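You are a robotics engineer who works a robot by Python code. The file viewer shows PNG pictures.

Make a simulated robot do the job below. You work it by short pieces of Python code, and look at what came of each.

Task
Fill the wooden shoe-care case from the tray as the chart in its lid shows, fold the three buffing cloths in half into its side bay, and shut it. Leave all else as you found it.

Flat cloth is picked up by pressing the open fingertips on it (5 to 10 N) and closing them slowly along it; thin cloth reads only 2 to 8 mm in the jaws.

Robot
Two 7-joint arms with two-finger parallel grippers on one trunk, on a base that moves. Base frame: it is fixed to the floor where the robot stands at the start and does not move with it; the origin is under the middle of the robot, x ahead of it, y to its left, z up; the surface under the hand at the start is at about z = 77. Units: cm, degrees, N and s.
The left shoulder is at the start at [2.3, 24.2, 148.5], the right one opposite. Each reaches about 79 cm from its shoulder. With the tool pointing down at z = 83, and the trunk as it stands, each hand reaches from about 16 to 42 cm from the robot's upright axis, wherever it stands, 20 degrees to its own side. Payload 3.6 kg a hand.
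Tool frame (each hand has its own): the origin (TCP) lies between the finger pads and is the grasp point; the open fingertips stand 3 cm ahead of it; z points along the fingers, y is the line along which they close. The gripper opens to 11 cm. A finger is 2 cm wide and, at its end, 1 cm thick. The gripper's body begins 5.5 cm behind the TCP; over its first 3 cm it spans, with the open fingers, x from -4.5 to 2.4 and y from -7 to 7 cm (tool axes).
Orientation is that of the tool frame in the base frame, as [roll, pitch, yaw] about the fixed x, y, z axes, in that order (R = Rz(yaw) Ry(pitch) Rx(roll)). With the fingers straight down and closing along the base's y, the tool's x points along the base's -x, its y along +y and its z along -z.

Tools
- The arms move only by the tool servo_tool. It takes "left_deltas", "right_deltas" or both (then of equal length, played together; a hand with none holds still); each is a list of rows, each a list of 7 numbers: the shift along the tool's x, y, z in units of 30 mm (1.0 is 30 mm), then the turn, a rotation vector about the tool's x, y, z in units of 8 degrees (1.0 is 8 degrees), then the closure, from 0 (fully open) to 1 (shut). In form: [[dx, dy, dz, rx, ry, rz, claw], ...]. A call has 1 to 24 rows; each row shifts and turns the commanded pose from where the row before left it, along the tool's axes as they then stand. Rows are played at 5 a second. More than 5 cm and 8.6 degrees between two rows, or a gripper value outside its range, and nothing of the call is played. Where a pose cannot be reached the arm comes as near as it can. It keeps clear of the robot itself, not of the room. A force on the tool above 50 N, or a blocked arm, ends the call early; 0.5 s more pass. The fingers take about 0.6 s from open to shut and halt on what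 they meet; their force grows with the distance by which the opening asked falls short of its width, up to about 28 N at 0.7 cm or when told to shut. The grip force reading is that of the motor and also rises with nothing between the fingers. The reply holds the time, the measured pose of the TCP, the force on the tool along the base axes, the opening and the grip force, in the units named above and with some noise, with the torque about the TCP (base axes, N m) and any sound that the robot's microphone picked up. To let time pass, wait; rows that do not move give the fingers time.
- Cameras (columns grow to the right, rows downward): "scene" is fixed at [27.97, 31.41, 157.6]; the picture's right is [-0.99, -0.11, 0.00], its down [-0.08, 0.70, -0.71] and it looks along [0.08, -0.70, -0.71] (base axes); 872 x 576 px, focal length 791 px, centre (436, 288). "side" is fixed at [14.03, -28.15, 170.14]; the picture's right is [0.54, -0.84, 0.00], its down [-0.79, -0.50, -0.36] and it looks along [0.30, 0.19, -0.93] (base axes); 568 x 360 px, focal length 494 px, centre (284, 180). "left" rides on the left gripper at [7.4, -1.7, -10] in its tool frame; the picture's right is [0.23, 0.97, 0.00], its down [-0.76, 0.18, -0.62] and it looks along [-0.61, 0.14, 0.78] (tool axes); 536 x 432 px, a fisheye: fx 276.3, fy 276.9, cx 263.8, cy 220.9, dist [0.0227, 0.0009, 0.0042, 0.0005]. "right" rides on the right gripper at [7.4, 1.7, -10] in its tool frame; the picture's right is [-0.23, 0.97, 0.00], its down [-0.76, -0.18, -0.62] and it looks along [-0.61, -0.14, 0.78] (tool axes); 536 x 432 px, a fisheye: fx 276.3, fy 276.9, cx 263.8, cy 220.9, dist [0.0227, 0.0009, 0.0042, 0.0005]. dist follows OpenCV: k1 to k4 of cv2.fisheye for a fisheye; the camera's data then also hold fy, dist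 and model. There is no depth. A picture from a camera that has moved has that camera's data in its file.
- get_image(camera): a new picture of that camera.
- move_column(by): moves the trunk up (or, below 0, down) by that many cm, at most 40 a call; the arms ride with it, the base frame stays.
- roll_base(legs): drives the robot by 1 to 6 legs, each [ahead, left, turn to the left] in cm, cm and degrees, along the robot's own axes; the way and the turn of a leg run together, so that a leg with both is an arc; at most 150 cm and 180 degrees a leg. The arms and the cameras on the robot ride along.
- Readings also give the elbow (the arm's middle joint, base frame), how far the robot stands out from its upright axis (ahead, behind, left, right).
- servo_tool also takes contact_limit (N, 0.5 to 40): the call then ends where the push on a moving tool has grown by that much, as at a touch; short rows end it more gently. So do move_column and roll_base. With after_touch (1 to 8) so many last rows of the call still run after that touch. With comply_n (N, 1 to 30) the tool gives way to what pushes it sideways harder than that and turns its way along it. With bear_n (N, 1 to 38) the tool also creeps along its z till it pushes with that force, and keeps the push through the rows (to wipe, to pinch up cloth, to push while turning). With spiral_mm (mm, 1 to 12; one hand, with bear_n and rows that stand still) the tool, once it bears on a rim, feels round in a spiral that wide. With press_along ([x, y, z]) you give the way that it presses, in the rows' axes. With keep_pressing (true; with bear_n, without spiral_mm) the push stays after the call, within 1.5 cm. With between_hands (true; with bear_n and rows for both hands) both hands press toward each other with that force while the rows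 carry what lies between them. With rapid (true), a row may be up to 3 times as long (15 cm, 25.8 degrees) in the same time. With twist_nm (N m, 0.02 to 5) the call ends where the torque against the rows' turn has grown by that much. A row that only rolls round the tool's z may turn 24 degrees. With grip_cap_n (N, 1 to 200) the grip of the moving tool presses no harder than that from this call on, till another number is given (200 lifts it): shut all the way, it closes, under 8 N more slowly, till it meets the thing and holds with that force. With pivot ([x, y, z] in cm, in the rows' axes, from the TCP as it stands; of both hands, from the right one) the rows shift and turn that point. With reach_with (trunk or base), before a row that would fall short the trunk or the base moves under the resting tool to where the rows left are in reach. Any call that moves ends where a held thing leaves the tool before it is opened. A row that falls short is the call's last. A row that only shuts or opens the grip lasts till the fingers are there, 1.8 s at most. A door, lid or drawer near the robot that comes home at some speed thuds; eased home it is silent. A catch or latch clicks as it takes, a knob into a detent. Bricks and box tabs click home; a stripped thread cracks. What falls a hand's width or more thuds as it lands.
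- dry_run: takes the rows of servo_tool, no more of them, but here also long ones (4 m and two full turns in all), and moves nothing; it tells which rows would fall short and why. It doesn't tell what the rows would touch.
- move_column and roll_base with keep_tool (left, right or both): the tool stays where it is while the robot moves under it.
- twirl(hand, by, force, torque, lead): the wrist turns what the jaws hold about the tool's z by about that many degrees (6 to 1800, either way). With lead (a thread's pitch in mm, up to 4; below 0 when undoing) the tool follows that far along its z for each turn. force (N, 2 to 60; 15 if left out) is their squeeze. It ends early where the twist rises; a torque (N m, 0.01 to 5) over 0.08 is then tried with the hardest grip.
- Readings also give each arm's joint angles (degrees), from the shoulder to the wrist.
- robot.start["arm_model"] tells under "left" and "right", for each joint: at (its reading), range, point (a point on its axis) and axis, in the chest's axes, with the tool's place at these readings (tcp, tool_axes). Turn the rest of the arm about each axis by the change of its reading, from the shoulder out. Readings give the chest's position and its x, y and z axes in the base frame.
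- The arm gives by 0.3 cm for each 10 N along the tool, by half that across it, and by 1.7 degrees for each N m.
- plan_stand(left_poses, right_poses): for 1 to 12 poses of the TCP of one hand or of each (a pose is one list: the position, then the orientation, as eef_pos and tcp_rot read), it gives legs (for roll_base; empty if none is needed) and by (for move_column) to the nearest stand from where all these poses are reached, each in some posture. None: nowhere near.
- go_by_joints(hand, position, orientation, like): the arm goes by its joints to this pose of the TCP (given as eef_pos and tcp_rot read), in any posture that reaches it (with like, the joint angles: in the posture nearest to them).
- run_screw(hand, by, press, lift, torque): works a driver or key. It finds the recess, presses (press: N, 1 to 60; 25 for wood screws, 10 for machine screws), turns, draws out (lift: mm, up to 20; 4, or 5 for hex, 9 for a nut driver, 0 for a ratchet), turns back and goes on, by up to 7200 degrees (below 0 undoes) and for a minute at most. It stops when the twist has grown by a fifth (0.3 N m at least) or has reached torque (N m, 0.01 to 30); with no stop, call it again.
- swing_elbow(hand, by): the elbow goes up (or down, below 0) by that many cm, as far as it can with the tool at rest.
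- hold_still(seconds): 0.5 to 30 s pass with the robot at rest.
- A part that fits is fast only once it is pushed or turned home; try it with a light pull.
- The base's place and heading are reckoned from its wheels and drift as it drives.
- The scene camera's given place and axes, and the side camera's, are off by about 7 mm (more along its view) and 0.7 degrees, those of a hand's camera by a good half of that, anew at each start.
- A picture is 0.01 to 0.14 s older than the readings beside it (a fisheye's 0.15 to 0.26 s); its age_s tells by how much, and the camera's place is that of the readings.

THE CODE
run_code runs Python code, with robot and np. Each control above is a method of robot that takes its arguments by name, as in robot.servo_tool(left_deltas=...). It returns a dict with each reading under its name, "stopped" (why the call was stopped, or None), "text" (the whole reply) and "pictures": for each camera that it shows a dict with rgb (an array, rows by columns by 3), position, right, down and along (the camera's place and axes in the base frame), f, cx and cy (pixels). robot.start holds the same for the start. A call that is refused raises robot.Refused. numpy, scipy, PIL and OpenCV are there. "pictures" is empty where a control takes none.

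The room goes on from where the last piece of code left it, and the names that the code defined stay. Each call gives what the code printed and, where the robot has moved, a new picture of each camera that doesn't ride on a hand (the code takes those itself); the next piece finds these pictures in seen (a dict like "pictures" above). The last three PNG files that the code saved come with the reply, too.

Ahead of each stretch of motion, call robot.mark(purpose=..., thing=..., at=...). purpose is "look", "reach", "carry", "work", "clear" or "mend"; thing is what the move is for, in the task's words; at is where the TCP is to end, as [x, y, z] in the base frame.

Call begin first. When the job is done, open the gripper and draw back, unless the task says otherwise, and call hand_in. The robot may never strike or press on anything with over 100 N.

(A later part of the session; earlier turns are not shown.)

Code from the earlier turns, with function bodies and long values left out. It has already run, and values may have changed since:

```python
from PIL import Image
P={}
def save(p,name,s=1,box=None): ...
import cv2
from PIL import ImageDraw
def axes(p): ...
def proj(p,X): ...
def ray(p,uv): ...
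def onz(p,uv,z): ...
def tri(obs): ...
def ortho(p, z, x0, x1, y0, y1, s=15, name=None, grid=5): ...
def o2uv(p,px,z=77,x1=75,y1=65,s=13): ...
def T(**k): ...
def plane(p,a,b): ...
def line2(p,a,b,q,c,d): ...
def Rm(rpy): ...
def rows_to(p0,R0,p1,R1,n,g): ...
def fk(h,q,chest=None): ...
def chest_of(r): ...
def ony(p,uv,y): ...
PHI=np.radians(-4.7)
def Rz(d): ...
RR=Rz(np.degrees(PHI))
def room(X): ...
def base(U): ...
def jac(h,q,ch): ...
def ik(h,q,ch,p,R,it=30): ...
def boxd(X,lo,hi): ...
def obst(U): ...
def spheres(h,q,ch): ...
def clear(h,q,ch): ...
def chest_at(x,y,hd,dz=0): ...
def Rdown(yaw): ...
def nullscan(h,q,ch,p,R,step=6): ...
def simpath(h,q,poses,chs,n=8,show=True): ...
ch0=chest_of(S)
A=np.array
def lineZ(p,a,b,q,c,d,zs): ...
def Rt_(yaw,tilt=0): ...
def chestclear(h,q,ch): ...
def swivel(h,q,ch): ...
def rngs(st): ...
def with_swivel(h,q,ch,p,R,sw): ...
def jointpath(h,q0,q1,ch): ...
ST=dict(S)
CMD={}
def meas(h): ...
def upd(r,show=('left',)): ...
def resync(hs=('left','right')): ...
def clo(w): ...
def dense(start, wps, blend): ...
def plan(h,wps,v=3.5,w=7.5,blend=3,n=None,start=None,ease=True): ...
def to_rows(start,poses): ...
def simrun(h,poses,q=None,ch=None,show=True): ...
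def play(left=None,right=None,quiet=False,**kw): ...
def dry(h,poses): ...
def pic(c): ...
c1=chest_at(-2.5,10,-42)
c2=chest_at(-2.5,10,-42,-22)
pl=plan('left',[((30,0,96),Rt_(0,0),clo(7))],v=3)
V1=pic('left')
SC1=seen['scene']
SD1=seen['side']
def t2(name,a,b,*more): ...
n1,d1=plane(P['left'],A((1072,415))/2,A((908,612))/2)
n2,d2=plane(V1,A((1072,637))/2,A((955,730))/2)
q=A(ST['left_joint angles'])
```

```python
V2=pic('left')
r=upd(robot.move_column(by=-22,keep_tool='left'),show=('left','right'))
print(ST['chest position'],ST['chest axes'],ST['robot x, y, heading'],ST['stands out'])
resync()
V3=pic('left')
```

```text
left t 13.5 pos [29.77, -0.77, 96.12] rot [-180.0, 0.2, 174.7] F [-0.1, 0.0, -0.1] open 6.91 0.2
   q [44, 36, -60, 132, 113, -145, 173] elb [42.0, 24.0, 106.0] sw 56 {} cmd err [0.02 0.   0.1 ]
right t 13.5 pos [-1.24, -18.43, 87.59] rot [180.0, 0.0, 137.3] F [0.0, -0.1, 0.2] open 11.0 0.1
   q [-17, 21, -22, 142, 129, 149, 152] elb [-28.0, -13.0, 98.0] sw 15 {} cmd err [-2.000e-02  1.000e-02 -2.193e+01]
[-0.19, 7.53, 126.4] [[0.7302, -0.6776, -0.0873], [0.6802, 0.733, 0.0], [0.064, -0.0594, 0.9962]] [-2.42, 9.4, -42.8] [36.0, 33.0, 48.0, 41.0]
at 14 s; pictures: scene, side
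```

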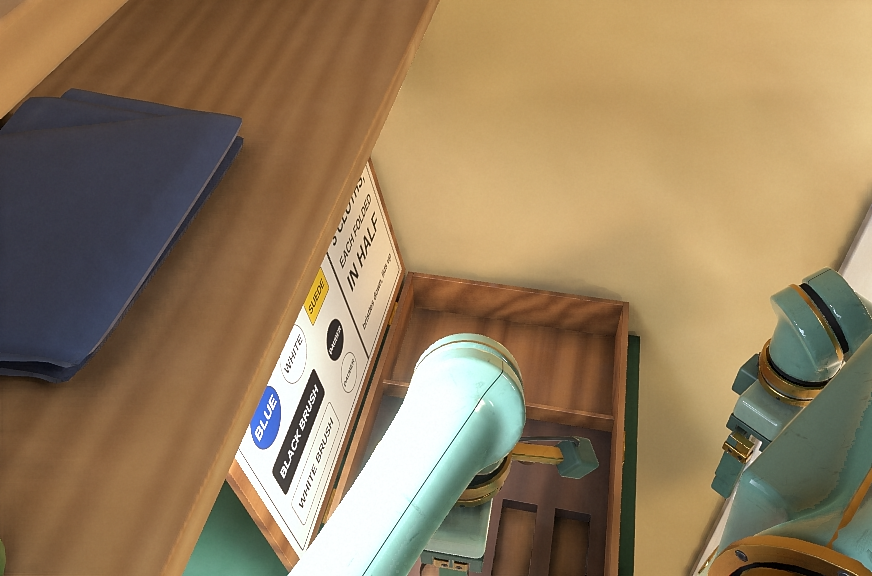

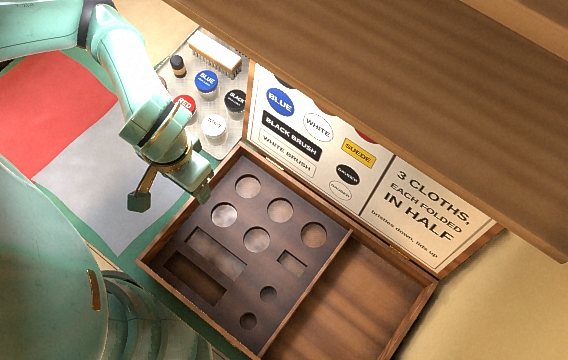

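```python
def toolcam(p,pos,R):
    q=dict(p); q['position']=R.T@(p['position']-pos)
    for k in('right','down','along'): q[k]=R.T@p[k]
    return q
TC=toolcam(V3,*meas('left')); print({k:np.round(TC[k],3) for k in('position','right','down','along')})
def overlay(p,cam,lines,box,s,col=(255,0,0)):
    im=Image.fromarray(p['rgb']).crop(box); im=im.resize((im.width*s,im.height*s),Image.BICUBIC); d=ImageDraw.Draw(im)
    for L in lines:
        L=A(L,float); pts=np.concatenate([np.linspace(L[i],L[i+1],6) for i in range(len(L)-1)])
        uv=(proj(cam,pts)+0.5-box[:2])*s; d.line([tuple(x) for x in uv],fill=col)
    return im
def fing(w):
    out=[]
    for sg in(1,-1):
        y=sg*w/2; out.append([(1,y,-3),(1,y,3),(-1,y,3),(-1,y,-3)]); out.append([(1,y,3),(1,y+sg,3),(1,y+sg,0)])
    return out
def gam(p,g=0.6):
    q=dict(p); q['rgb']=(255*(p['rgb']/255.)**g).astype(np.uint8); return q
def vstack(ims,name):
    o=Image.new('RGB',(max(i.width for i in ims),sum(i.height for i in ims)));y=0
    for i in ims: o.paste(i,(0,y));y+=i.height
    o.save(name)
def hstack(ims,name=None):
    o=Image.new('RGB',(sum(i.width for i in ims),max(i.height for i in ims)));x=0
    for i in ims: o.paste(i,(x,0));x+=i.width
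    if name: o.save(name)
    return o
vstack([overlay(gam(P['left']),TC,fing(11),(80,130,440,300),4),overlay(gam(V3),TC,fing(6.91),(80,130,440,300),4)],'a.png')
```

```text
{'position': array([ 7.351, -1.689, -9.976]), 'right': array([ 0.225,  0.974, -0.   ]), 'down': array([-0.761,  0.176, -0.624]), 'along': array([-0.608,  0.141,  0.781])}
at 14 s; pictures: a.png
```

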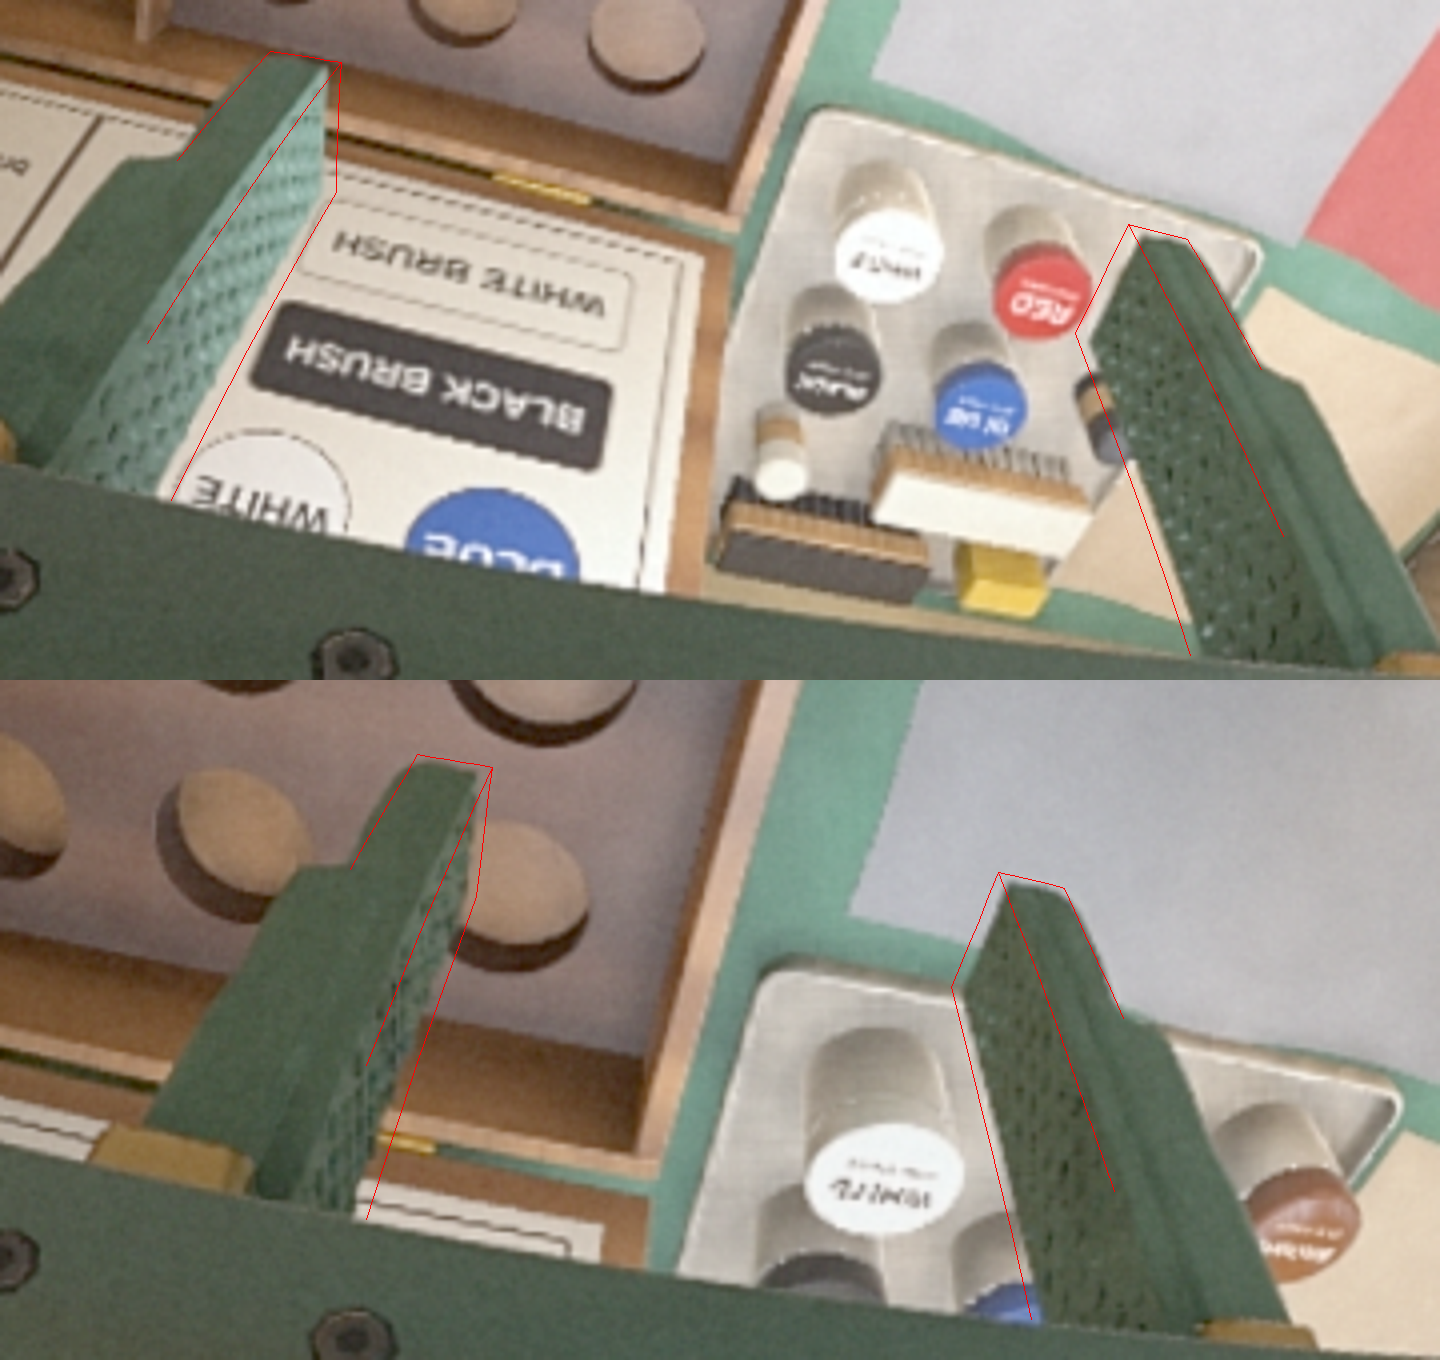

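```python
from scipy.optimize import least_squares
from scipy.ndimage import map_coordinates, gaussian_filter
OFF=np.zeros(3)
def room(X): return (np.asarray(X,float)-OFF)@RR
def base(U): return np.asarray(U,float)@RR.T+OFF
def rcam(p):
    q=dict(p); q['position']=room(p['position'])
    for k in('right','down','along'): q[k]=p[k]@RR
    return q
RP0,RV1,RSD,RSC,RPR=rcam(P['left']),rcam(V1),rcam(seen['side']),rcam(SC1),rcam(P['right'])
hstack([ortho(gam(RV1),80.3,13,46,-26,7,20),ortho(gam(RSD),80.3,13,46,-26,7,20)],'a.png')
```

```text
at 14 s; pictures: a.png
```

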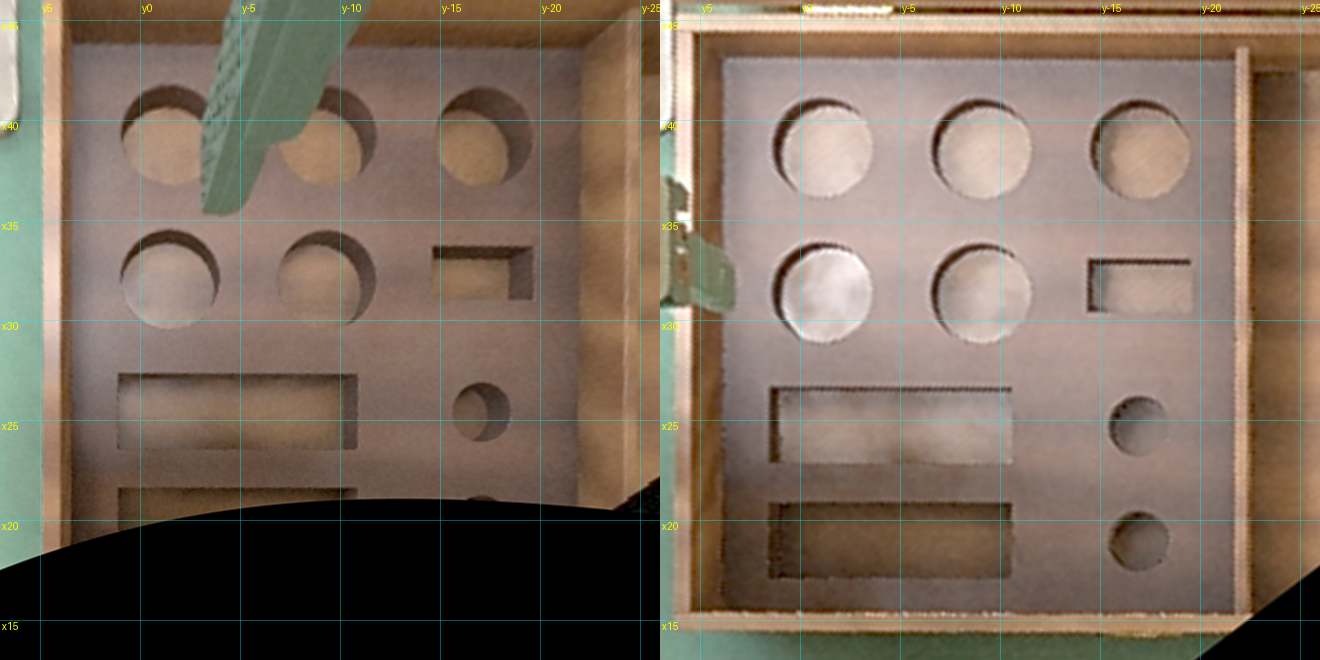

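```python
HZ=80.3
HOLE=dict(black=(39.25,-1.45),brown=(39.25,-9.33),red=(39.25,-17.2),blue=(32.05,-1.45),white=(32.05,-9.33),suede=(32.35,-17.15),bbrush=(25.45,-4.88),wbrush=(19.7,-4.88),bdaub=(25.42,-17.1),wdaub=(19.67,-17.1))
def circ(c,r,z,n=36):
    a=np.linspace(0,2*np.pi,n,endpoint=False); N=np.c_[np.cos(a),np.sin(a),0*a]; return A([c[0],c[1],z])+r*N,N
def rect(c,a,b,z,step=0.5,ang=0):
    X=[];N=[]
    for s in(1,-1):
        for t in np.arange(-b/2+0.3,b/2-0.29,step): X.append((s*a/2,t,0));N.append((s,0,0))
        for t in np.arange(-a/2+0.3,a/2-0.29,step): X.append((t,s*b/2,0));N.append((0,s,0))
    Rr=Rz(ang); return A(X)@Rr.T+[c[0],c[1],z],A(N,float)@Rr.T
def holeedge(k):
    c=HOLE[k]
    if 'brush' in k: return rect(c,3.8,11.95,HZ)
    if k=='suede': return rect(c,2.7,5.1,HZ,0.35)
    return circ(c,1.47,HZ,24) if 'daub' in k else circ(c,2.47,HZ)
def handmask(w,extra=None):
    m=np.zeros((432,536),np.uint8)
    def hull(pts): cv2.fillConvexPoly(m,cv2.convexHull(proj(TC,A(pts,float)).round().astype(np.int32)),1)
    for sg in(1,-1):
        hull([(x,sg*(w/2+y),z) for x in(1.1,-1.1) for y in(-.1,1.2) for z in(3.1,0)])
        hull([(x,sg*(w/2+y),z) for x in(1.2,-1.2) for y in(-.1,2.1) for z in(0.2,-4)])
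    cv2.fillPoly(m,[A([(0,260),(60,238),(455,296),(536,330),(536,432),(0,432)],np.int32)],1)
    if extra is not None: hull(extra)
    return cv2.dilate(m,np.ones((5,5),np.uint8))
def edges(cam,X,N,rng,mask=None,thr=2.0):
    img=gaussian_filter(255*(cam['rgb']/255.)**0.6,(0.6,0.6,0))
    uv=proj(cam,X); n=proj(cam,X+0.05*N)-uv
    T=np.cross(N,[0,0,1.]); t=proj(cam,X+0.05*T)-uv; t/=np.linalg.norm(t,axis=1)[:,None]+1e-9
    nn=np.c_[t[:,1],-t[:,0]]; nn*=np.sign((nn*n).sum(1))[:,None]
    s=np.arange(-rng-1,rng+1.01,0.25); pr=0
    for o in(-1,0,1):
        Q=uv[:,None]+s[None,:,None]*nn[:,None]+o*t[:,None]
        pr=pr+np.stack([map_coordinates(img[...,c],[Q[...,1],Q[...,0]],order=1,mode='nearest') for c in range(3)],-1)/3
    g=np.linalg.norm(pr[:,8:]-pr[:,:-8],axis=-1)/2; sc=s[4:-4]
    j=(g*(1-0.35*(sc/rng)**2)).argmax(1); ok=(g[np.arange(len(j)),j]>thr)&(j>0)&(j<len(sc)-1)
    H,Wd=img.shape[:2]; ok&=(uv[:,0]>5)&(uv[:,0]<Wd-6)&(uv[:,1]>5)&(uv[:,1]<H-6)
    if mask is not None: ok&=mask[np.clip(uv[:,1].round().astype(int),0,H-1),np.clip(uv[:,0].round().astype(int),0,Wd-1)]==0
    return uv+sc[j][:,None]*nn,nn,ok
def regcase(cam,names,mask,x0=(0,0,0,0),rngs=(6,3,2),wz=1.0,wy=0.5):
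    E=[holeedge(k) for k in names]; X=np.concatenate([e[0] for e in E]);N=np.concatenate([e[1] for e in E]); C=A([30,-9,HZ])
    f=lambda x:(X-C)@Rz(x[3]).T+C+x[:3]
    x=A(x0,float)
    for rg in rngs:
        q,nn,ok=edges(cam,f(x),N,rg,mask)
        res=lambda x:np.r_[((proj(cam,f(x))-q)*nn).sum(1)[ok],wz*x[2],wy*x[3]]
        x=least_squares(res,x,loss='soft_l1',f_scale=0.4).x
    r=res(x)[:-2]; return x.round(3),int(ok.sum()),round(float(np.median(np.abs(r))),2)
allh=list(HOLE)
print('V1',regcase(RV1,allh,handmask(6.9)))
print('P0',regcase(RP0,allh,handmask(11),rngs=(3,2,2)))
print('side',regcase(RSD,allh,None,x0=(-.6,.3,0,0),rngs=(2,2)))
print('V2',regcase(rcam(V2),allh,handmask(6.9),x0=(-.2,-.8,0,-.7)))
x,_,_=xx=regcase(rcam(V3),allh,handmask(6.9),x0=(-.2,-.8,0,-.7));print('V3',xx)
def shift_frame(x,C=A([30,-9,80.3])):
    global OFF,RR,PHI
    Cb=base(C+A([x[0],x[1],x[2]])); PHI=PHI+np.radians(x[3]); RR=Rz(np.degrees(PHI)); OFF=Cb-C@RR.T
    print('frame',OFF.round(2),np.degrees(PHI).round(2))
shift_frame([x[0],x[1],0,x[3]])
print(regcase(rcam(V3),allh,handmask(6.9)))
hstack([ortho(RP0,83.6,38,74,4,36,20),ortho(RSD,83.6,38,74,4,36,20)],'a.png')
```

```text
V1 (array([ 0.026, -0.018, -0.087, -0.138]), 297, 0.25)
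P0 (array([ 0.192, -0.031,  0.094, -0.011]), 353, 0.22)
side (array([-0.717,  0.194,  0.514, -0.053]), 388, 0.24)
V2 (array([-0.475, -0.996, -0.283, -1.533]), 295, 0.25)
V3 (array([-0.451, -1.242, -0.069, -1.522]), 293, 0.24)
frame [-0.24 -0.43  0.  ] -6.22
(array([ 0.001,  0.001, -0.069, -0.009]), 293, 0.24)
at 14 s; pictures: a.png
```

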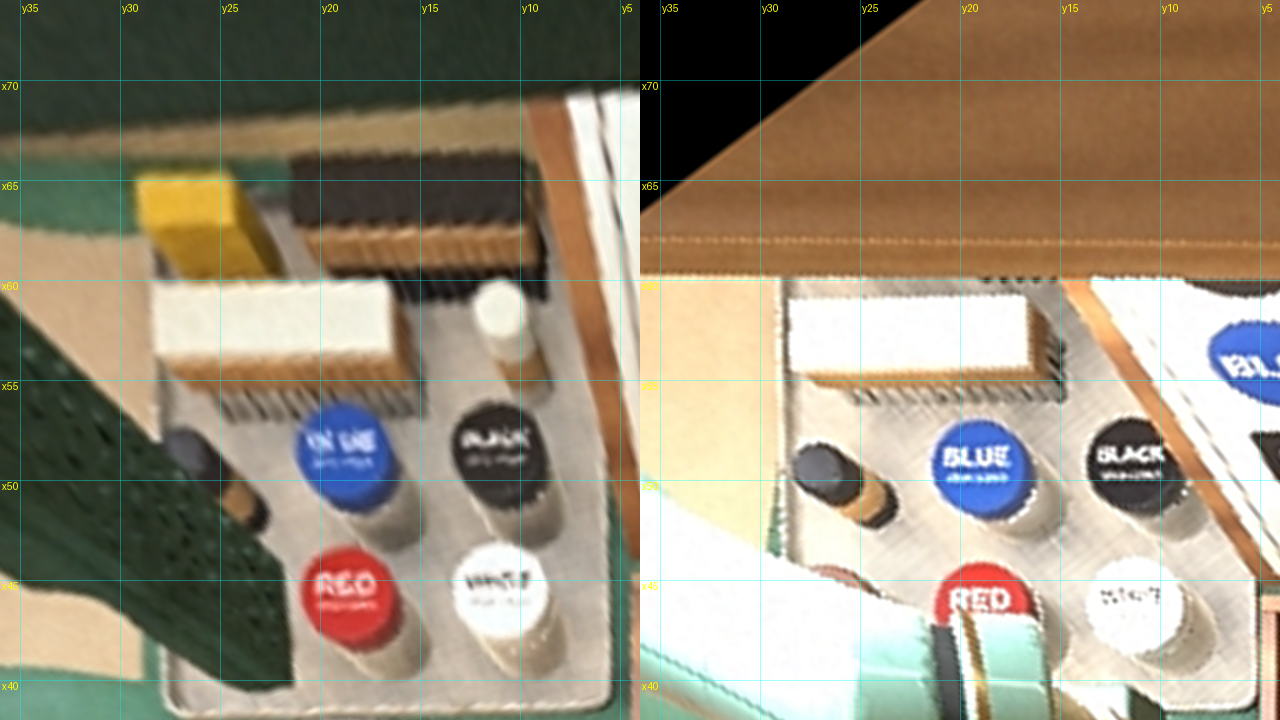

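```python
shift_frame([0,0,0,0.5])
def WP(u,v,z,yaw=0,tilt=10,w=None):
    return (base([u,v,z]),Rt_(yaw,tilt),CMD['left'][2] if w is None else clo(w))
ITEM=dict(white=(44.6,11.0),red=(44.6,18.7),brown=(44.4,26.3),black=(51.7,11.2),blue=(51.6,18.9),bdaub=(51.2,26.3),wdaub=(58.6,11.0),wbrush=(58.1,22.5),bbrush=(64.7,15.5),suede=(64.5,26.7))
q=A(ST['left_joint angles'],float); cur=CMD['left']
for k,y0,y1 in [('brown',-10,-10),('red',-10,-10),('blue',-10,-10),('white',-80,-60),('black',-85,-10),('bdaub',-40,-50),('wdaub',-85,-60),('wbrush',-90,-90),('bbrush',-90,-90),('suede',-90,-90)]:
    u,v=ITEM[k];hu,hv=HOLE[k]
    pl=plan('left',[WP(38,8,91,y0/2),WP(u,v,89.5,y0),WP(u,v,83.8,y0)],start=cur); print(k,end=' '); q,_,_=simrun('left',pl,q); cur=pl[-1]
    pl=plan('left',[WP(u,v,92,y0),WP(38,8,94,(y0+y1)/2),WP(hu,hv,93,y1),WP(hu,hv,84.8,y1),WP(hu,hv,91,y1)],start=cur); q,_,_=simrun('left',pl,q); cur=pl[-1]
```

```text
frame [-0.34 -0.68  0.  ] -5.72
brown sim left 12 rows q [-23, 67, -8, 120, 64, -78, 86] elb [35.0, 47.0, 114.0] sw 93 e0.0 {'lid': 4.8}
sim left 17 rows q [40, 15, -49, 98, 79, -137, 129] elb [36.0, 15.0, 102.0] sw 38 e0.0 {'shelf': 2.1, 'lid': 2.3}
red sim left 12 rows q [-2, 54, -21, 118, 65, -97, 93] elb [35.0, 42.0, 107.0] sw 70 e0.0 {'lid': 3.3}
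sim left 18 rows q [49, 3, -51, 78, 71, -128, 121] elb [34.0, 8.0, 105.0] sw 37 e0.0 {'lid': 2.3}
blue sim left 15 rows q [6, 51, -17, 105, 70, -97, 80] elb [36.0, 39.0, 106.0] sw 65 e0.0 {'lid': 2.1}
sim left 15 rows q [31, 24, -54, 121, 89, -150, 150] elb [35.0, 22.0, 100.0] sw 40 e0.0 {'lid': 2.7}
white sim left 13 rows q [11, 47, -27, 111, 75, -97, 20] elb [36.0, 37.0, 104.0] sw 61 e0.0 {'lid': 3.3, 'case': 5.0}
sim left 14 rows q [37, 17, -54, 109, 79, -131, 86] elb [35.0, 17.0, 101.0] sw 39 e0.0 {'lid': 3.1}
black sim left 14 rows q [20, 46, -28, 96, 81, -95, 4] elb [39.0, 34.0, 105.0] sw 61 e0.0 {'lid': 2.2, 'case': 5.7}
sim left 17 rows q [36, 30, -51, 113, 85, -135, 133] elb [39.0, 23.0, 103.0] sw 48 e0.0 {'lid': 2.3}
bdaub sim left 12 rows q [-5, 74, -24, 106, 76, -64, 41] elb [39.0, 45.0, 116.0] sw 100 e0.0 {'shelf': 1.7, 'lid': 3.3}
sim left 21 rows q [42, 1, -63, 95, 75, -131, 103] elb [31.0, 9.0, 102.0] sw 36 e0.0 {'shelf': -2.3, 'lid': 5.0, 'chest': 5.6}
wdaub sim left 17 rows q [32, 43, -31, 78, 83, -93, -8] elb [41.0, 30.0, 106.0] sw 59 e0.0 {'lid': 0.3}
sim left 22 rows q [42, -2, -70, 98, 76, -131, 102] elb [30.0, 8.0, 102.0] sw 37 e0.0 {'lid': 1.5, 'chest': 4.7}
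wbrush sim left 19 rows q [20, 61, -31, 83, 94, -81, -24] elb [41.0, 39.0, 111.0] sw 81 e0.0 {'lid': 4.7, 'chest': 5.6}
sim left 20 rows q [36, 19, -71, 126, 81, -132, 79] elb [35.0, 18.0, 101.0] sw 42 e0.0 {'shelf': 5.9, 'lid': 2.5, 'chest': 3.4}
bbrush sim left 18 rows q [41, 45, -34, 59, 89, -89, -29] elb [43.0, 29.0, 109.0] sw 63 e0.0 {'lid': 1.7, 'wallB': 2.6, 'chest': 4.1}
sim left 20 rows q [38, 25, -65, 123, 82, -125, 68] elb [37.0, 20.0, 102.0] sw 47 e0.0 {'lid': 1.6, 'wallB': 2.6}
suede sim left 19 rows q [31, 57, -31, 61, 98, -84, -41] elb [42.0, 36.0, 111.0] sw 76 e0.0 {'lid': 4.7, 'wallB': 2.8}
sim left 23 rows q [49, 9, -61, 90, 80, -115, 48] elb [36.0, 10.0, 105.0] sw 45 e0.0 {'shelf': 5.4, 'lid': 2.5, 'wallB': 2.8}
at 14 s; pictures: none, as the robot has not moved
```

```python
def simall(sw,tilt,dz=0):
    ch=chest_of(ST); ch=(ch[0]+[0,0,dz],ch[1])
    q=A(ST['left_joint angles'],float); cur=CMD['left']; out=[]
    for k,y0,y1 in [('red',-10,-10),('brown',-10,-10),('blue',-10,-10),('white',-80,-60),('black',-85,-10),('bdaub',-40,-50),('wdaub',-85,-60),('wbrush',-90,-90),('bbrush',-90,-90),('suede',-90,-90)]:
        u,v=ITEM[k];hu,hv=HOLE[k]
        pl=plan('left',[WP(39,8,90,y0/2,tilt),WP(u,v,89,y0,tilt),WP(u,v,83.8,y0,tilt)],start=cur); q,w1,e1=simrun('left',pl,q,ch,False); cur=pl[-1]
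        if k=='red' and sw is not None: q,_=with_swivel('left',q,ch,cur[0],cur[1],sw)
        s1=swivel('left',q,ch)
        pl=plan('left',[WP(u,v,91.5,y0,tilt),WP(39,8,93,(y0+y1)/2,tilt),WP(hu,hv,93,y1,tilt),WP(hu,hv,84.8,y1,tilt),WP(hu,hv,90,y1,tilt)],start=cur); q,w2,e2=simrun('left',pl,q,ch,False); cur=pl[-1]
        out.append('%s sw%.0f/%.0f e%.1f sh%.0f lid%.1f ch%.0f'%(k,s1,swivel('left',q,ch),max(e1,e2),min(w1['shelf'],w2['shelf']),min(w1['lid'],w2['lid']),min(w1['chest'],w2['chest'])))
    print(sw,tilt,dz,' | '.join(out))
simall(None,15); simall(25,15); simall(25,10); simall(20,12,6)
```

```text
None 15 0 red sw77/39 e0.0 sh10 lid2.8 ch7 | brown sw108/38 e0.0 sh-3 lid2.8 ch8 | blue sw75/38 e0.0 sh9 lid2.1 ch9 | white sw77/46 e0.0 sh8 lid3.0 ch9 | black sw77/53 e0.0 sh7 lid2.7 ch11 | bdaub sw113/41 e0.0 sh-3 lid3.6 ch6 | wdaub sw74/43 e0.0 sh7 lid0.8 ch6 | wbrush sw96/48 e0.0 sh3 lid2.4 ch3 | bbrush sw77/55 e0.0 sh5 lid1.7 ch4 | suede sw90/54 e0.0 sh3 lid1.9 ch8
25 15 0 red sw25/9 e0.0 sh10 lid2.8 ch-0 | brown sw46/27 e0.0 sh12 lid2.8 ch2 | blue sw59/30 e0.0 sh12 lid2.1 ch7 | white sw72/41 e0.0 sh9 lid3.0 ch9 | black sw72/49 e0.0 sh8 lid2.7 ch10 | bdaub sw111/38 e0.0 sh-3 lid3.6 ch6 | wdaub sw71/40 e0.0 sh7 lid0.8 ch5 | wbrush sw94/46 e0.0 sh3 lid2.4 ch3 | bbrush sw74/53 e0.0 sh6 lid1.7 ch4 | suede sw88/52 e0.0 sh3 lid1.9 ch8
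25 10 0 red sw25/27 e0.0 sh10 lid2.1 ch6 | brown sw62/31 e0.0 sh12 lid2.1 ch6 | blue sw57/33 e0.0 sh12 lid1.6 ch8 | white sw59/36 e0.0 sh11 lid2.4 ch9 | black sw60/46 e0.0 sh10 lid2.1 ch9 | bdaub sw98/36 e0.0 sh-1 lid2.9 ch6 | wdaub sw61/37 e0.0 sh9 lid0.1 ch5 | wbrush sw83/42 e0.0 sh6 lid1.8 ch4 | bbrush sw65/47 e0.0 sh7 lid1.1 ch4 | suede sw78/46 e0.0 sh6 lid1.6 ch8
20 12 6 red sw19/-5 e0.0 sh8 lid2.4 ch-3 | brown sw37/1 e0.0 sh12 lid2.4 ch-1 | blue sw35/2 e0.0 sh12 lid1.9 ch0 | white sw54/24 e0.0 sh10 lid2.6 ch3 | black sw58/30 e0.0 sh8 lid2.3 ch7 | bdaub sw89/28 e0.0 sh2 lid3.1 ch4 | wdaub sw66/30 e0.0 sh4 lid0.4 ch4 | wbrush sw87/37 e0.0 sh1 lid2.0 ch4 | bbrush sw68/45 e0.0 sh3 lid1.4 ch4 | suede sw79/45 e0.0 sh1 lid1.7 ch8
at 14 s; pictures: none, as the robot has not moved
```

```python
u,v=ITEM['red']
robot.mark(purpose='reach',thing='red shoe cream jar',at=base([u,v,83.8]).tolist())
pl=plan('left',[WP(39,9,91,-5,8,6.6),WP(u,v,89,-8,10,6.6)],v=3.2)
simrun('left',pl); play(left=pl)
def look():
    p=pic('left'); return rcam(p)
L1=look()
hstack([overlay(L1,L1,[],(0,0,536,300),2),ortho(L1,83.6,38,68,6,34,20)],'a.png')
```

```text
sim left 9 rows q [-2, 57, -16, 126, 75, -107, 101] elb [36.0, 42.0, 109.0] sw 70 e0.0 {'lid': 3.6}
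   left joints allow a turn about the tool's z of : [280.0, -70.0]
left t 15.7 pos [45.97, 13.54, 88.93] rot [180.0, 9.6, 166.1] F [0.3, -0.1, 0.2] open 6.6 0.0
   q [14, 71, -40, 125, 75, -92, 105] elb [40.0, 42.0, 115.0] sw 87 {} cmd err [ 0.07  0.06 -0.07]
at 16 s; pictures: scene, side, a.png
```

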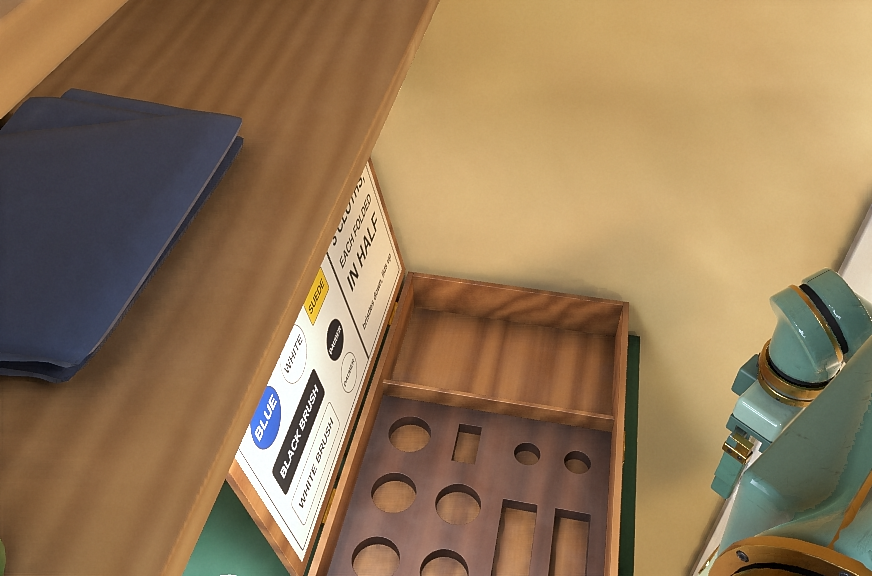

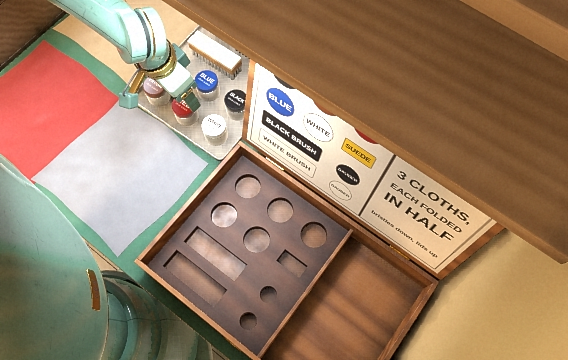

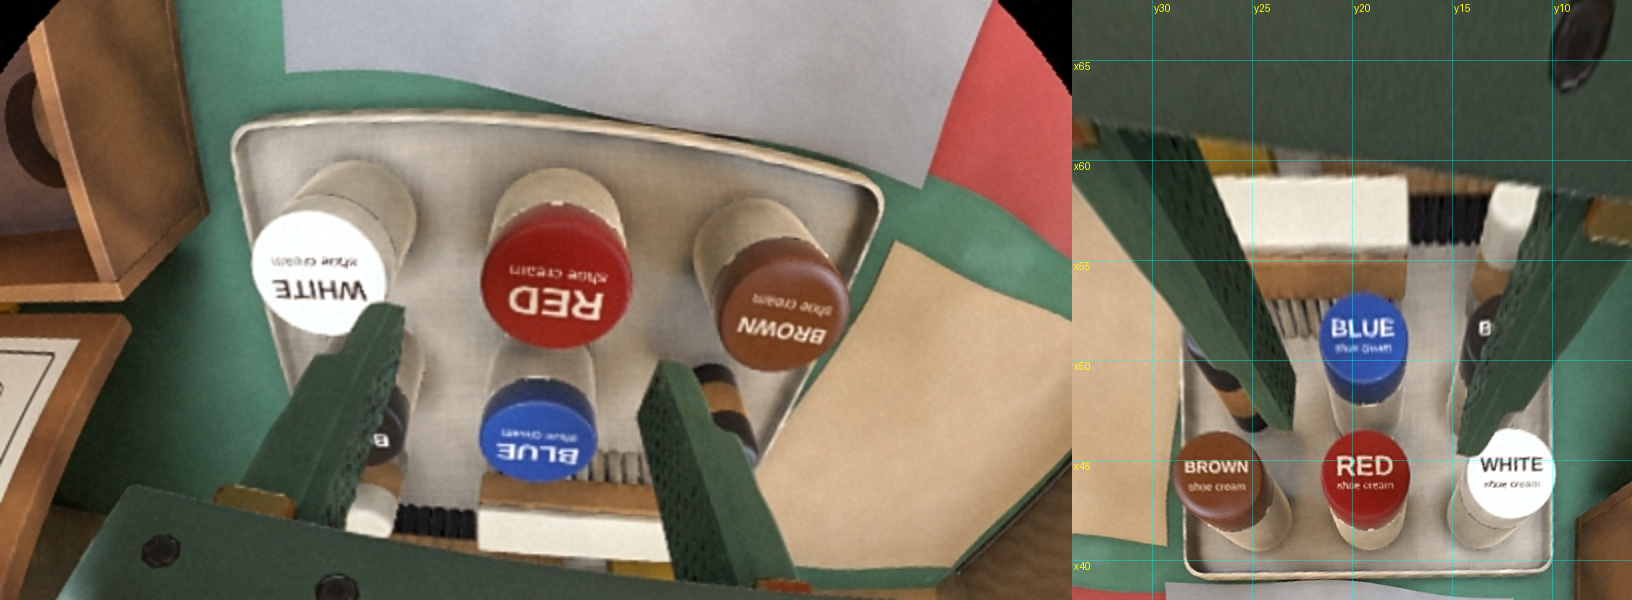

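```python
def cyl_pts(cam,c,r,z,side,axis=None,half=80,n=21):
    d=A(c[:2])-cam['position'][:2]; a0=np.arctan2(d[1],d[0])+(0 if side=='far' else np.pi)
    a=a0+np.radians(np.linspace(-half,half,n)); N=np.c_[np.cos(a),np.sin(a),0*a]
    return A([c[0],c[1],z])+r*N,N
def fit(cam,model,x0,mask,rngs=(5,3,2),prior=None,thr=2.0):
    x=A(x0,float); x0=x.copy(); pw=np.zeros(len(x)) if prior is None else A(prior,float)
    for rg in rngs:
        X,N=model(x); q,nn,ok=edges(cam,X,N,rg,mask,thr)
        res=lambda x:np.r_[((proj(cam,model(x)[0])-q)*nn).sum(1)[ok],pw*(x-x0)]
        x=least_squares(res,x,loss='soft_l1',f_scale=0.4).x
    r=res(x)[:-len(x)]; fit.q=q[ok]; return x.round(3),int(ok.sum()),round(float(np.median(np.abs(r))),2)
def dots(p,Q,box,s):
    im=Image.fromarray(gam(p,0.8)['rgb']).crop(box); im=im.resize((im.width*s,im.height*s),Image.BICUBIC); d=ImageDraw.Draw(im)
    for x,y in (A(Q)+0.5-box[:2])*s: d.ellipse([x-1,y-1,x+1,y+1],fill=(0,255,0))
    return im
print(L1['position'])
for nm,cam,mk,z,ks in [('L1',L1,handmask(6.6),82.8,dict(white=(44.8,11.6),red=(44.8,19.4),brown=(44.7,27.2),blue=(52.0,19.4))),('P0',RP0,handmask(11),82.8,dict(white=(45.1,11.3),red=(45.1,19.1),black=(52.3,11.4),blue=(52.2,19.2))),('V1',RV1,handmask(6.9),82.8,dict(white=(45.0,11.3),brown=(45,27)))]:
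    for k,c in ks.items():
        print(nm,k,fit(cam,lambda x:cyl_pts(cam,x[:2],x[2],z,'far',half=100),[*c,2.3],mk))
Q=[]
for k,c in dict(white=(44.8,11.6),red=(44.8,19.4),brown=(44.7,27.2)).items():
    print('bot',k,fit(L1,lambda x:cyl_pts(L1,x[:2],x[2],77.4,'near',half=75),[*c,2.2],None,thr=1)); Q+=list(fit.q)
dots(L1,Q,(110,60,440,200),4).save('a.png')
```

```text
[35.59134221 18.34246573 97.55      ]
L1 white (array([44.841, 11.719,  2.371]), 13, 0.05)
L1 red (array([44.746, 19.41 ,  2.352]), 21, 0.02)
L1 brown (array([44.758, 27.204,  2.317]), 19, 0.21)
L1 blue (array([52.056, 19.51 ,  2.35 ]), 21, 0.23)
P0 white (array([44.978, 11.282,  2.429]), 21, 0.04)
P0 red (array([44.612, 19.091,  2.448]), 10, 0.15)
P0 black (array([52.216, 11.462,  2.325]), 21, 0.02)
P0 blue (array([52.214, 19.667,  2.066]), 21, 0.17)
V1 white (array([44.842, 11.229,  2.468]), 16, 0.02)
V1 brown (array([44.955, 26.552,  2.941]), 9, 0.06)
bot white (array([44.615, 11.904,  2.039]), 21, 0.32)
bot red (array([45.22 , 19.504,  2.49 ]), 21, 0.01)
bot brown (array([44.45 , 27.063,  2.048]), 20, 0.47)
at 16 s; pictures: a.png
```

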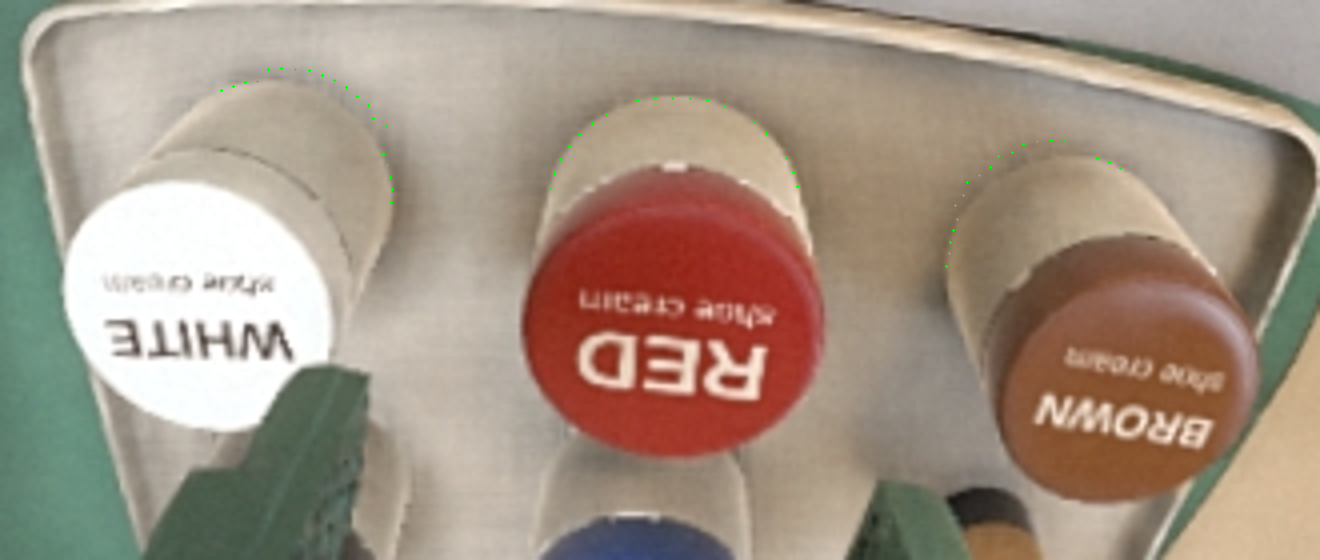

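```python
robot.mark(purpose='reach',thing='red shoe cream jar',at=base([44.45,19.45,83.5]).tolist())
upd(robot.swing_elbow(hand='left',by=-15))
L2=look()
x,n,e=fit(L2,lambda x:cyl_pts(L2,x[:2],2.35,82.8,'far',half=100),[44.75,19.4],handmask(6.6)); print(x,n,e)
def gpose(u,v,z,yaw,tilt,w,d=1.7):
    R=Rt_(yaw,tilt); o=R[:,2]*d; o[2]=0
    return (base([u,v,z])-o,R,clo(w))
def grasp(u,v,z,yaw,tilt,wopen,wshut,zpre=None):
    g=gpose(u,v,z,yaw,tilt,wopen); p=CMD['left'][0]
    mid=(A([g[0][0],g[0][1],zpre or (p[2]-1.8)]),g[1],g[2])
    pl=plan('left',[mid,g],v=2.0,blend=0.8)
    pl+=[(g[0],g[1],clo(w)) for w in (wopen*0.6+wshut*0.4,wshut,wshut,wshut)]
    simrun('left',pl,show=False)
    return play(left=pl)
if n>12 and np.hypot(x[0]-44.75,x[1]-19.4)<0.8:
    grasp(x[0],x[1],83.5,-8,10,6.6,3.3)
    G1=look(); overlay(G1,G1,[],(0,0,536,300),2).save('a.png')
```

```text
left t 17.4 pos [45.9, 13.56, 88.82] rot [-179.9, 9.9, 166.1] F [0.0, -0.1, 0.1] open 6.6 0.1
   q [-6, 31, 3, 126, 74, -131, 90] elb [27.0, 37.0, 99.0] sw 39 {} cmd err [ 0.    0.08 -0.18]
[44.379 19.124] 21 0.21
   left_mean force : [0.06, 0.16, 0.98]
   right_mean force : [-0.02, 0.39, 0.27]
   left joints allow a turn about the tool's z of : [270.0, -100.0]
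left t 20.1 pos [45.39, 14.0, 83.36] rot [180.0, 9.9, 166.0] F [0.1, 0.2, 1.3] open 4.69 27.5
   q [-10, 28, 1, 119, 60, -115, 79] elb [25.0, 38.0, 99.0] sw 39 {} cmd err [-0.05  0.01 -0.14]
at 20 s; pictures: scene, side, a.png
```

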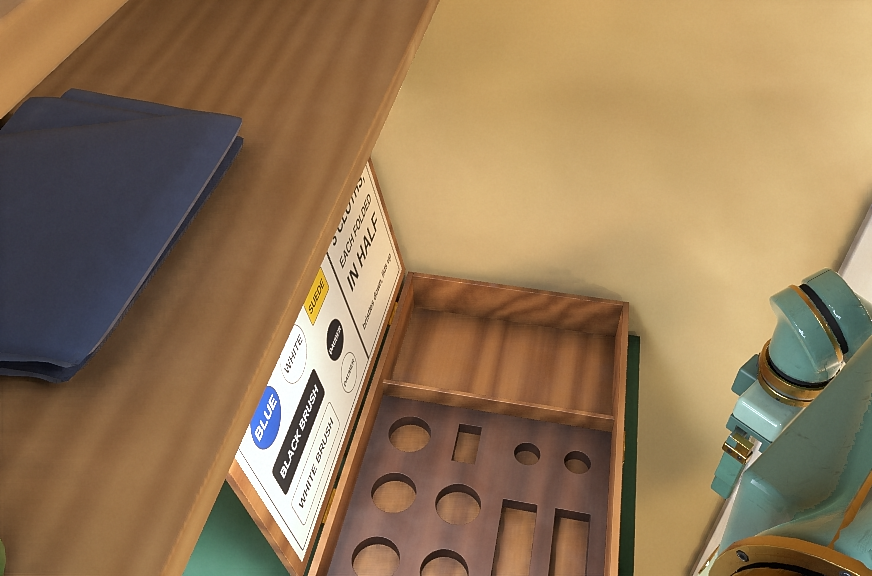

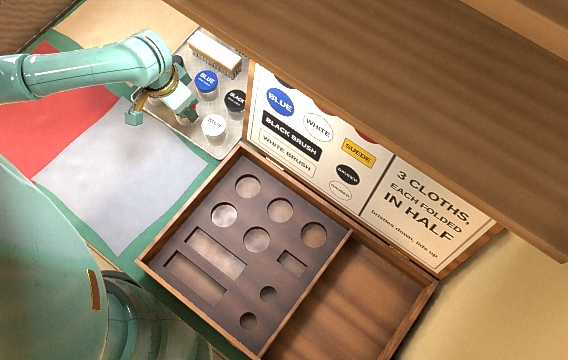

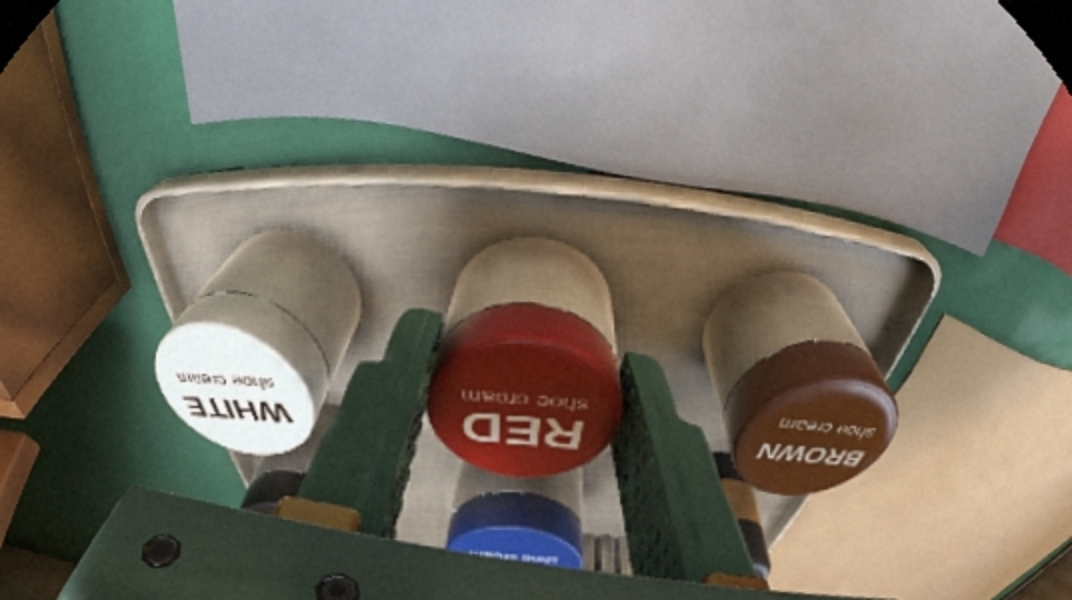

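```python
def mfit(views,x0,rngs=(4,2,2),prior=None,thr=1.5):
    # views: list of (cam, model, mask)
    x=A(x0,float); x0=x.copy(); pw=np.zeros(len(x)) if prior is None else A(prior,float)
    for rg in rngs:
        E=[edges(c,*m(x),rg,mk,thr) for c,m,mk in views]
        res=lambda x:np.concatenate([((proj(c,m(x)[0])-q)*nn).sum(1)[ok] for (c,m,mk),(q,nn,ok) in zip(views,E)]+[pw*(x-x0)])
        x=least_squares(res,x,loss='soft_l1',f_scale=0.3).x
    r=res(x)[:-len(x)]; mfit.q=[q[ok] for q,nn,ok in E]; return x.round(3),len(r),round(float(np.median(np.abs(r))),2)
for k,c in dict(white=(44.45,11.4),brown=(44.4,26.9),red=(44.38,19.12)).items():
    print(k,'top',mfit([(cm,(lambda x,cm=cm:cyl_pts(cm,x[:2],x[3],x[2],'far',half=95,n=31)),mk) for cm,mk in((L2,handmask(6.6)),(G1,handmask(4.7)))],[*c,82.8,2.35]))
    print(k,'bot',mfit([(cm,(lambda x,cm=cm:cyl_pts(cm,x[:2],x[3],x[2],'near',half=70,n=31)),None) for cm in(L2,G1)],[*c,78.4,2.35],rngs=(3,2),thr=1))
    print(k,'rim',mfit([(cm,(lambda x,cm=cm:cyl_pts(cm,x[:2],x[3],x[2],'near',half=60,n=31)),None) for cm in(L2,G1)],[*c,81.3,2.35],rngs=(3,2),thr=1))
print('TCP room',room(meas('left')[0]).round(2))
```

```text
white top (array([44.676, 11.331, 82.422,  2.446]), 48, 0.21)
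white bot (array([44.704, 11.36 , 77.795,  2.361]), 59, 0.22)
white rim (array([44.935, 11.027, 81.055,  2.634]), 61, 0.33)
brown top (array([44.545, 27.093, 82.475,  2.397]), 56, 0.24)
brown bot (array([44.237, 26.798, 78.559,  2.366]), 55, 0.32)
brown rim (array([44.688, 27.167, 80.972,  2.506]), 62, 0.16)
red top (array([44.68 , 19.114, 82.374,  2.381]), 51, 0.24)
red bot (array([44.974, 19.145, 77.176,  2.514]), 62, 0.36)
red rim (array([44.739, 19.149, 80.777,  2.362]), 59, 0.33)
TCP room [44.04 19.17 83.36]
at 20 s; pictures: none, as the robot has not moved
```

```python
JR=2.39; JH=4.75
HELD={}
def set_held(c_room_bottom):
    p,R=meas('left'); HELD['b']=R.T@(base(c_room_bottom)-p); HELD['R']=R.T@RR
def held_room():
    p,R=meas('left'); return room(p+R@HELD['b']), RR.T@R@HELD['R']
def HP(u,v,z,yaw,tilt=10,w=None):
    # pose that puts the held thing's bottom centre at u,v,z
    R=Rt_(yaw,tilt); return (base([u,v,z])-R@HELD['b'],R,CMD['left'][2] if w is None else clo(w))
set_held([44.68,19.13,77.7])
hu,hv=HOLE['red']
pl=plan('left',[HP(44.7,19.1,85.5,-8),HP(38.5,7,87.5,-8),HP(38.5,-15,87,-5),HP(hu,hv,81.6,-5)],v=3.5,blend=3)
robot.mark(purpose='carry',thing='red shoe cream jar',at=HP(hu,hv,78.5,-5)[0].tolist())
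q,wst,e=simrun('left',pl)
if wst['lid']>1.5 and wst['shelf']>4:
    play(left=pl)
    H1=look(); overlay(H1,H1,[],(0,0,536,300),2).save('a.png')
```

```text
sim left 16 rows q [44, -1, -48, 73, 60, -122, 119] elb [31.0, 8.0, 103.0] sw 30 e0.0 {'lid': 3.4, 'chest': 5.8}
   left joints allow a turn about the tool's z of : [300.0, -60.0]
left t 23.8 pos [36.33, -21.61, 87.17] rot [-179.9, 9.8, 169.1] F [0.0, -0.3, -0.4] open 4.69 27.7
   q [48, 3, -56, 73, 67, -118, 122] elb [34.0, 8.0, 105.0] sw 40 {'lid': 3.3} cmd err [-0.02  0.03 -0.09]
at 24 s; pictures: scene, side, a.png
```

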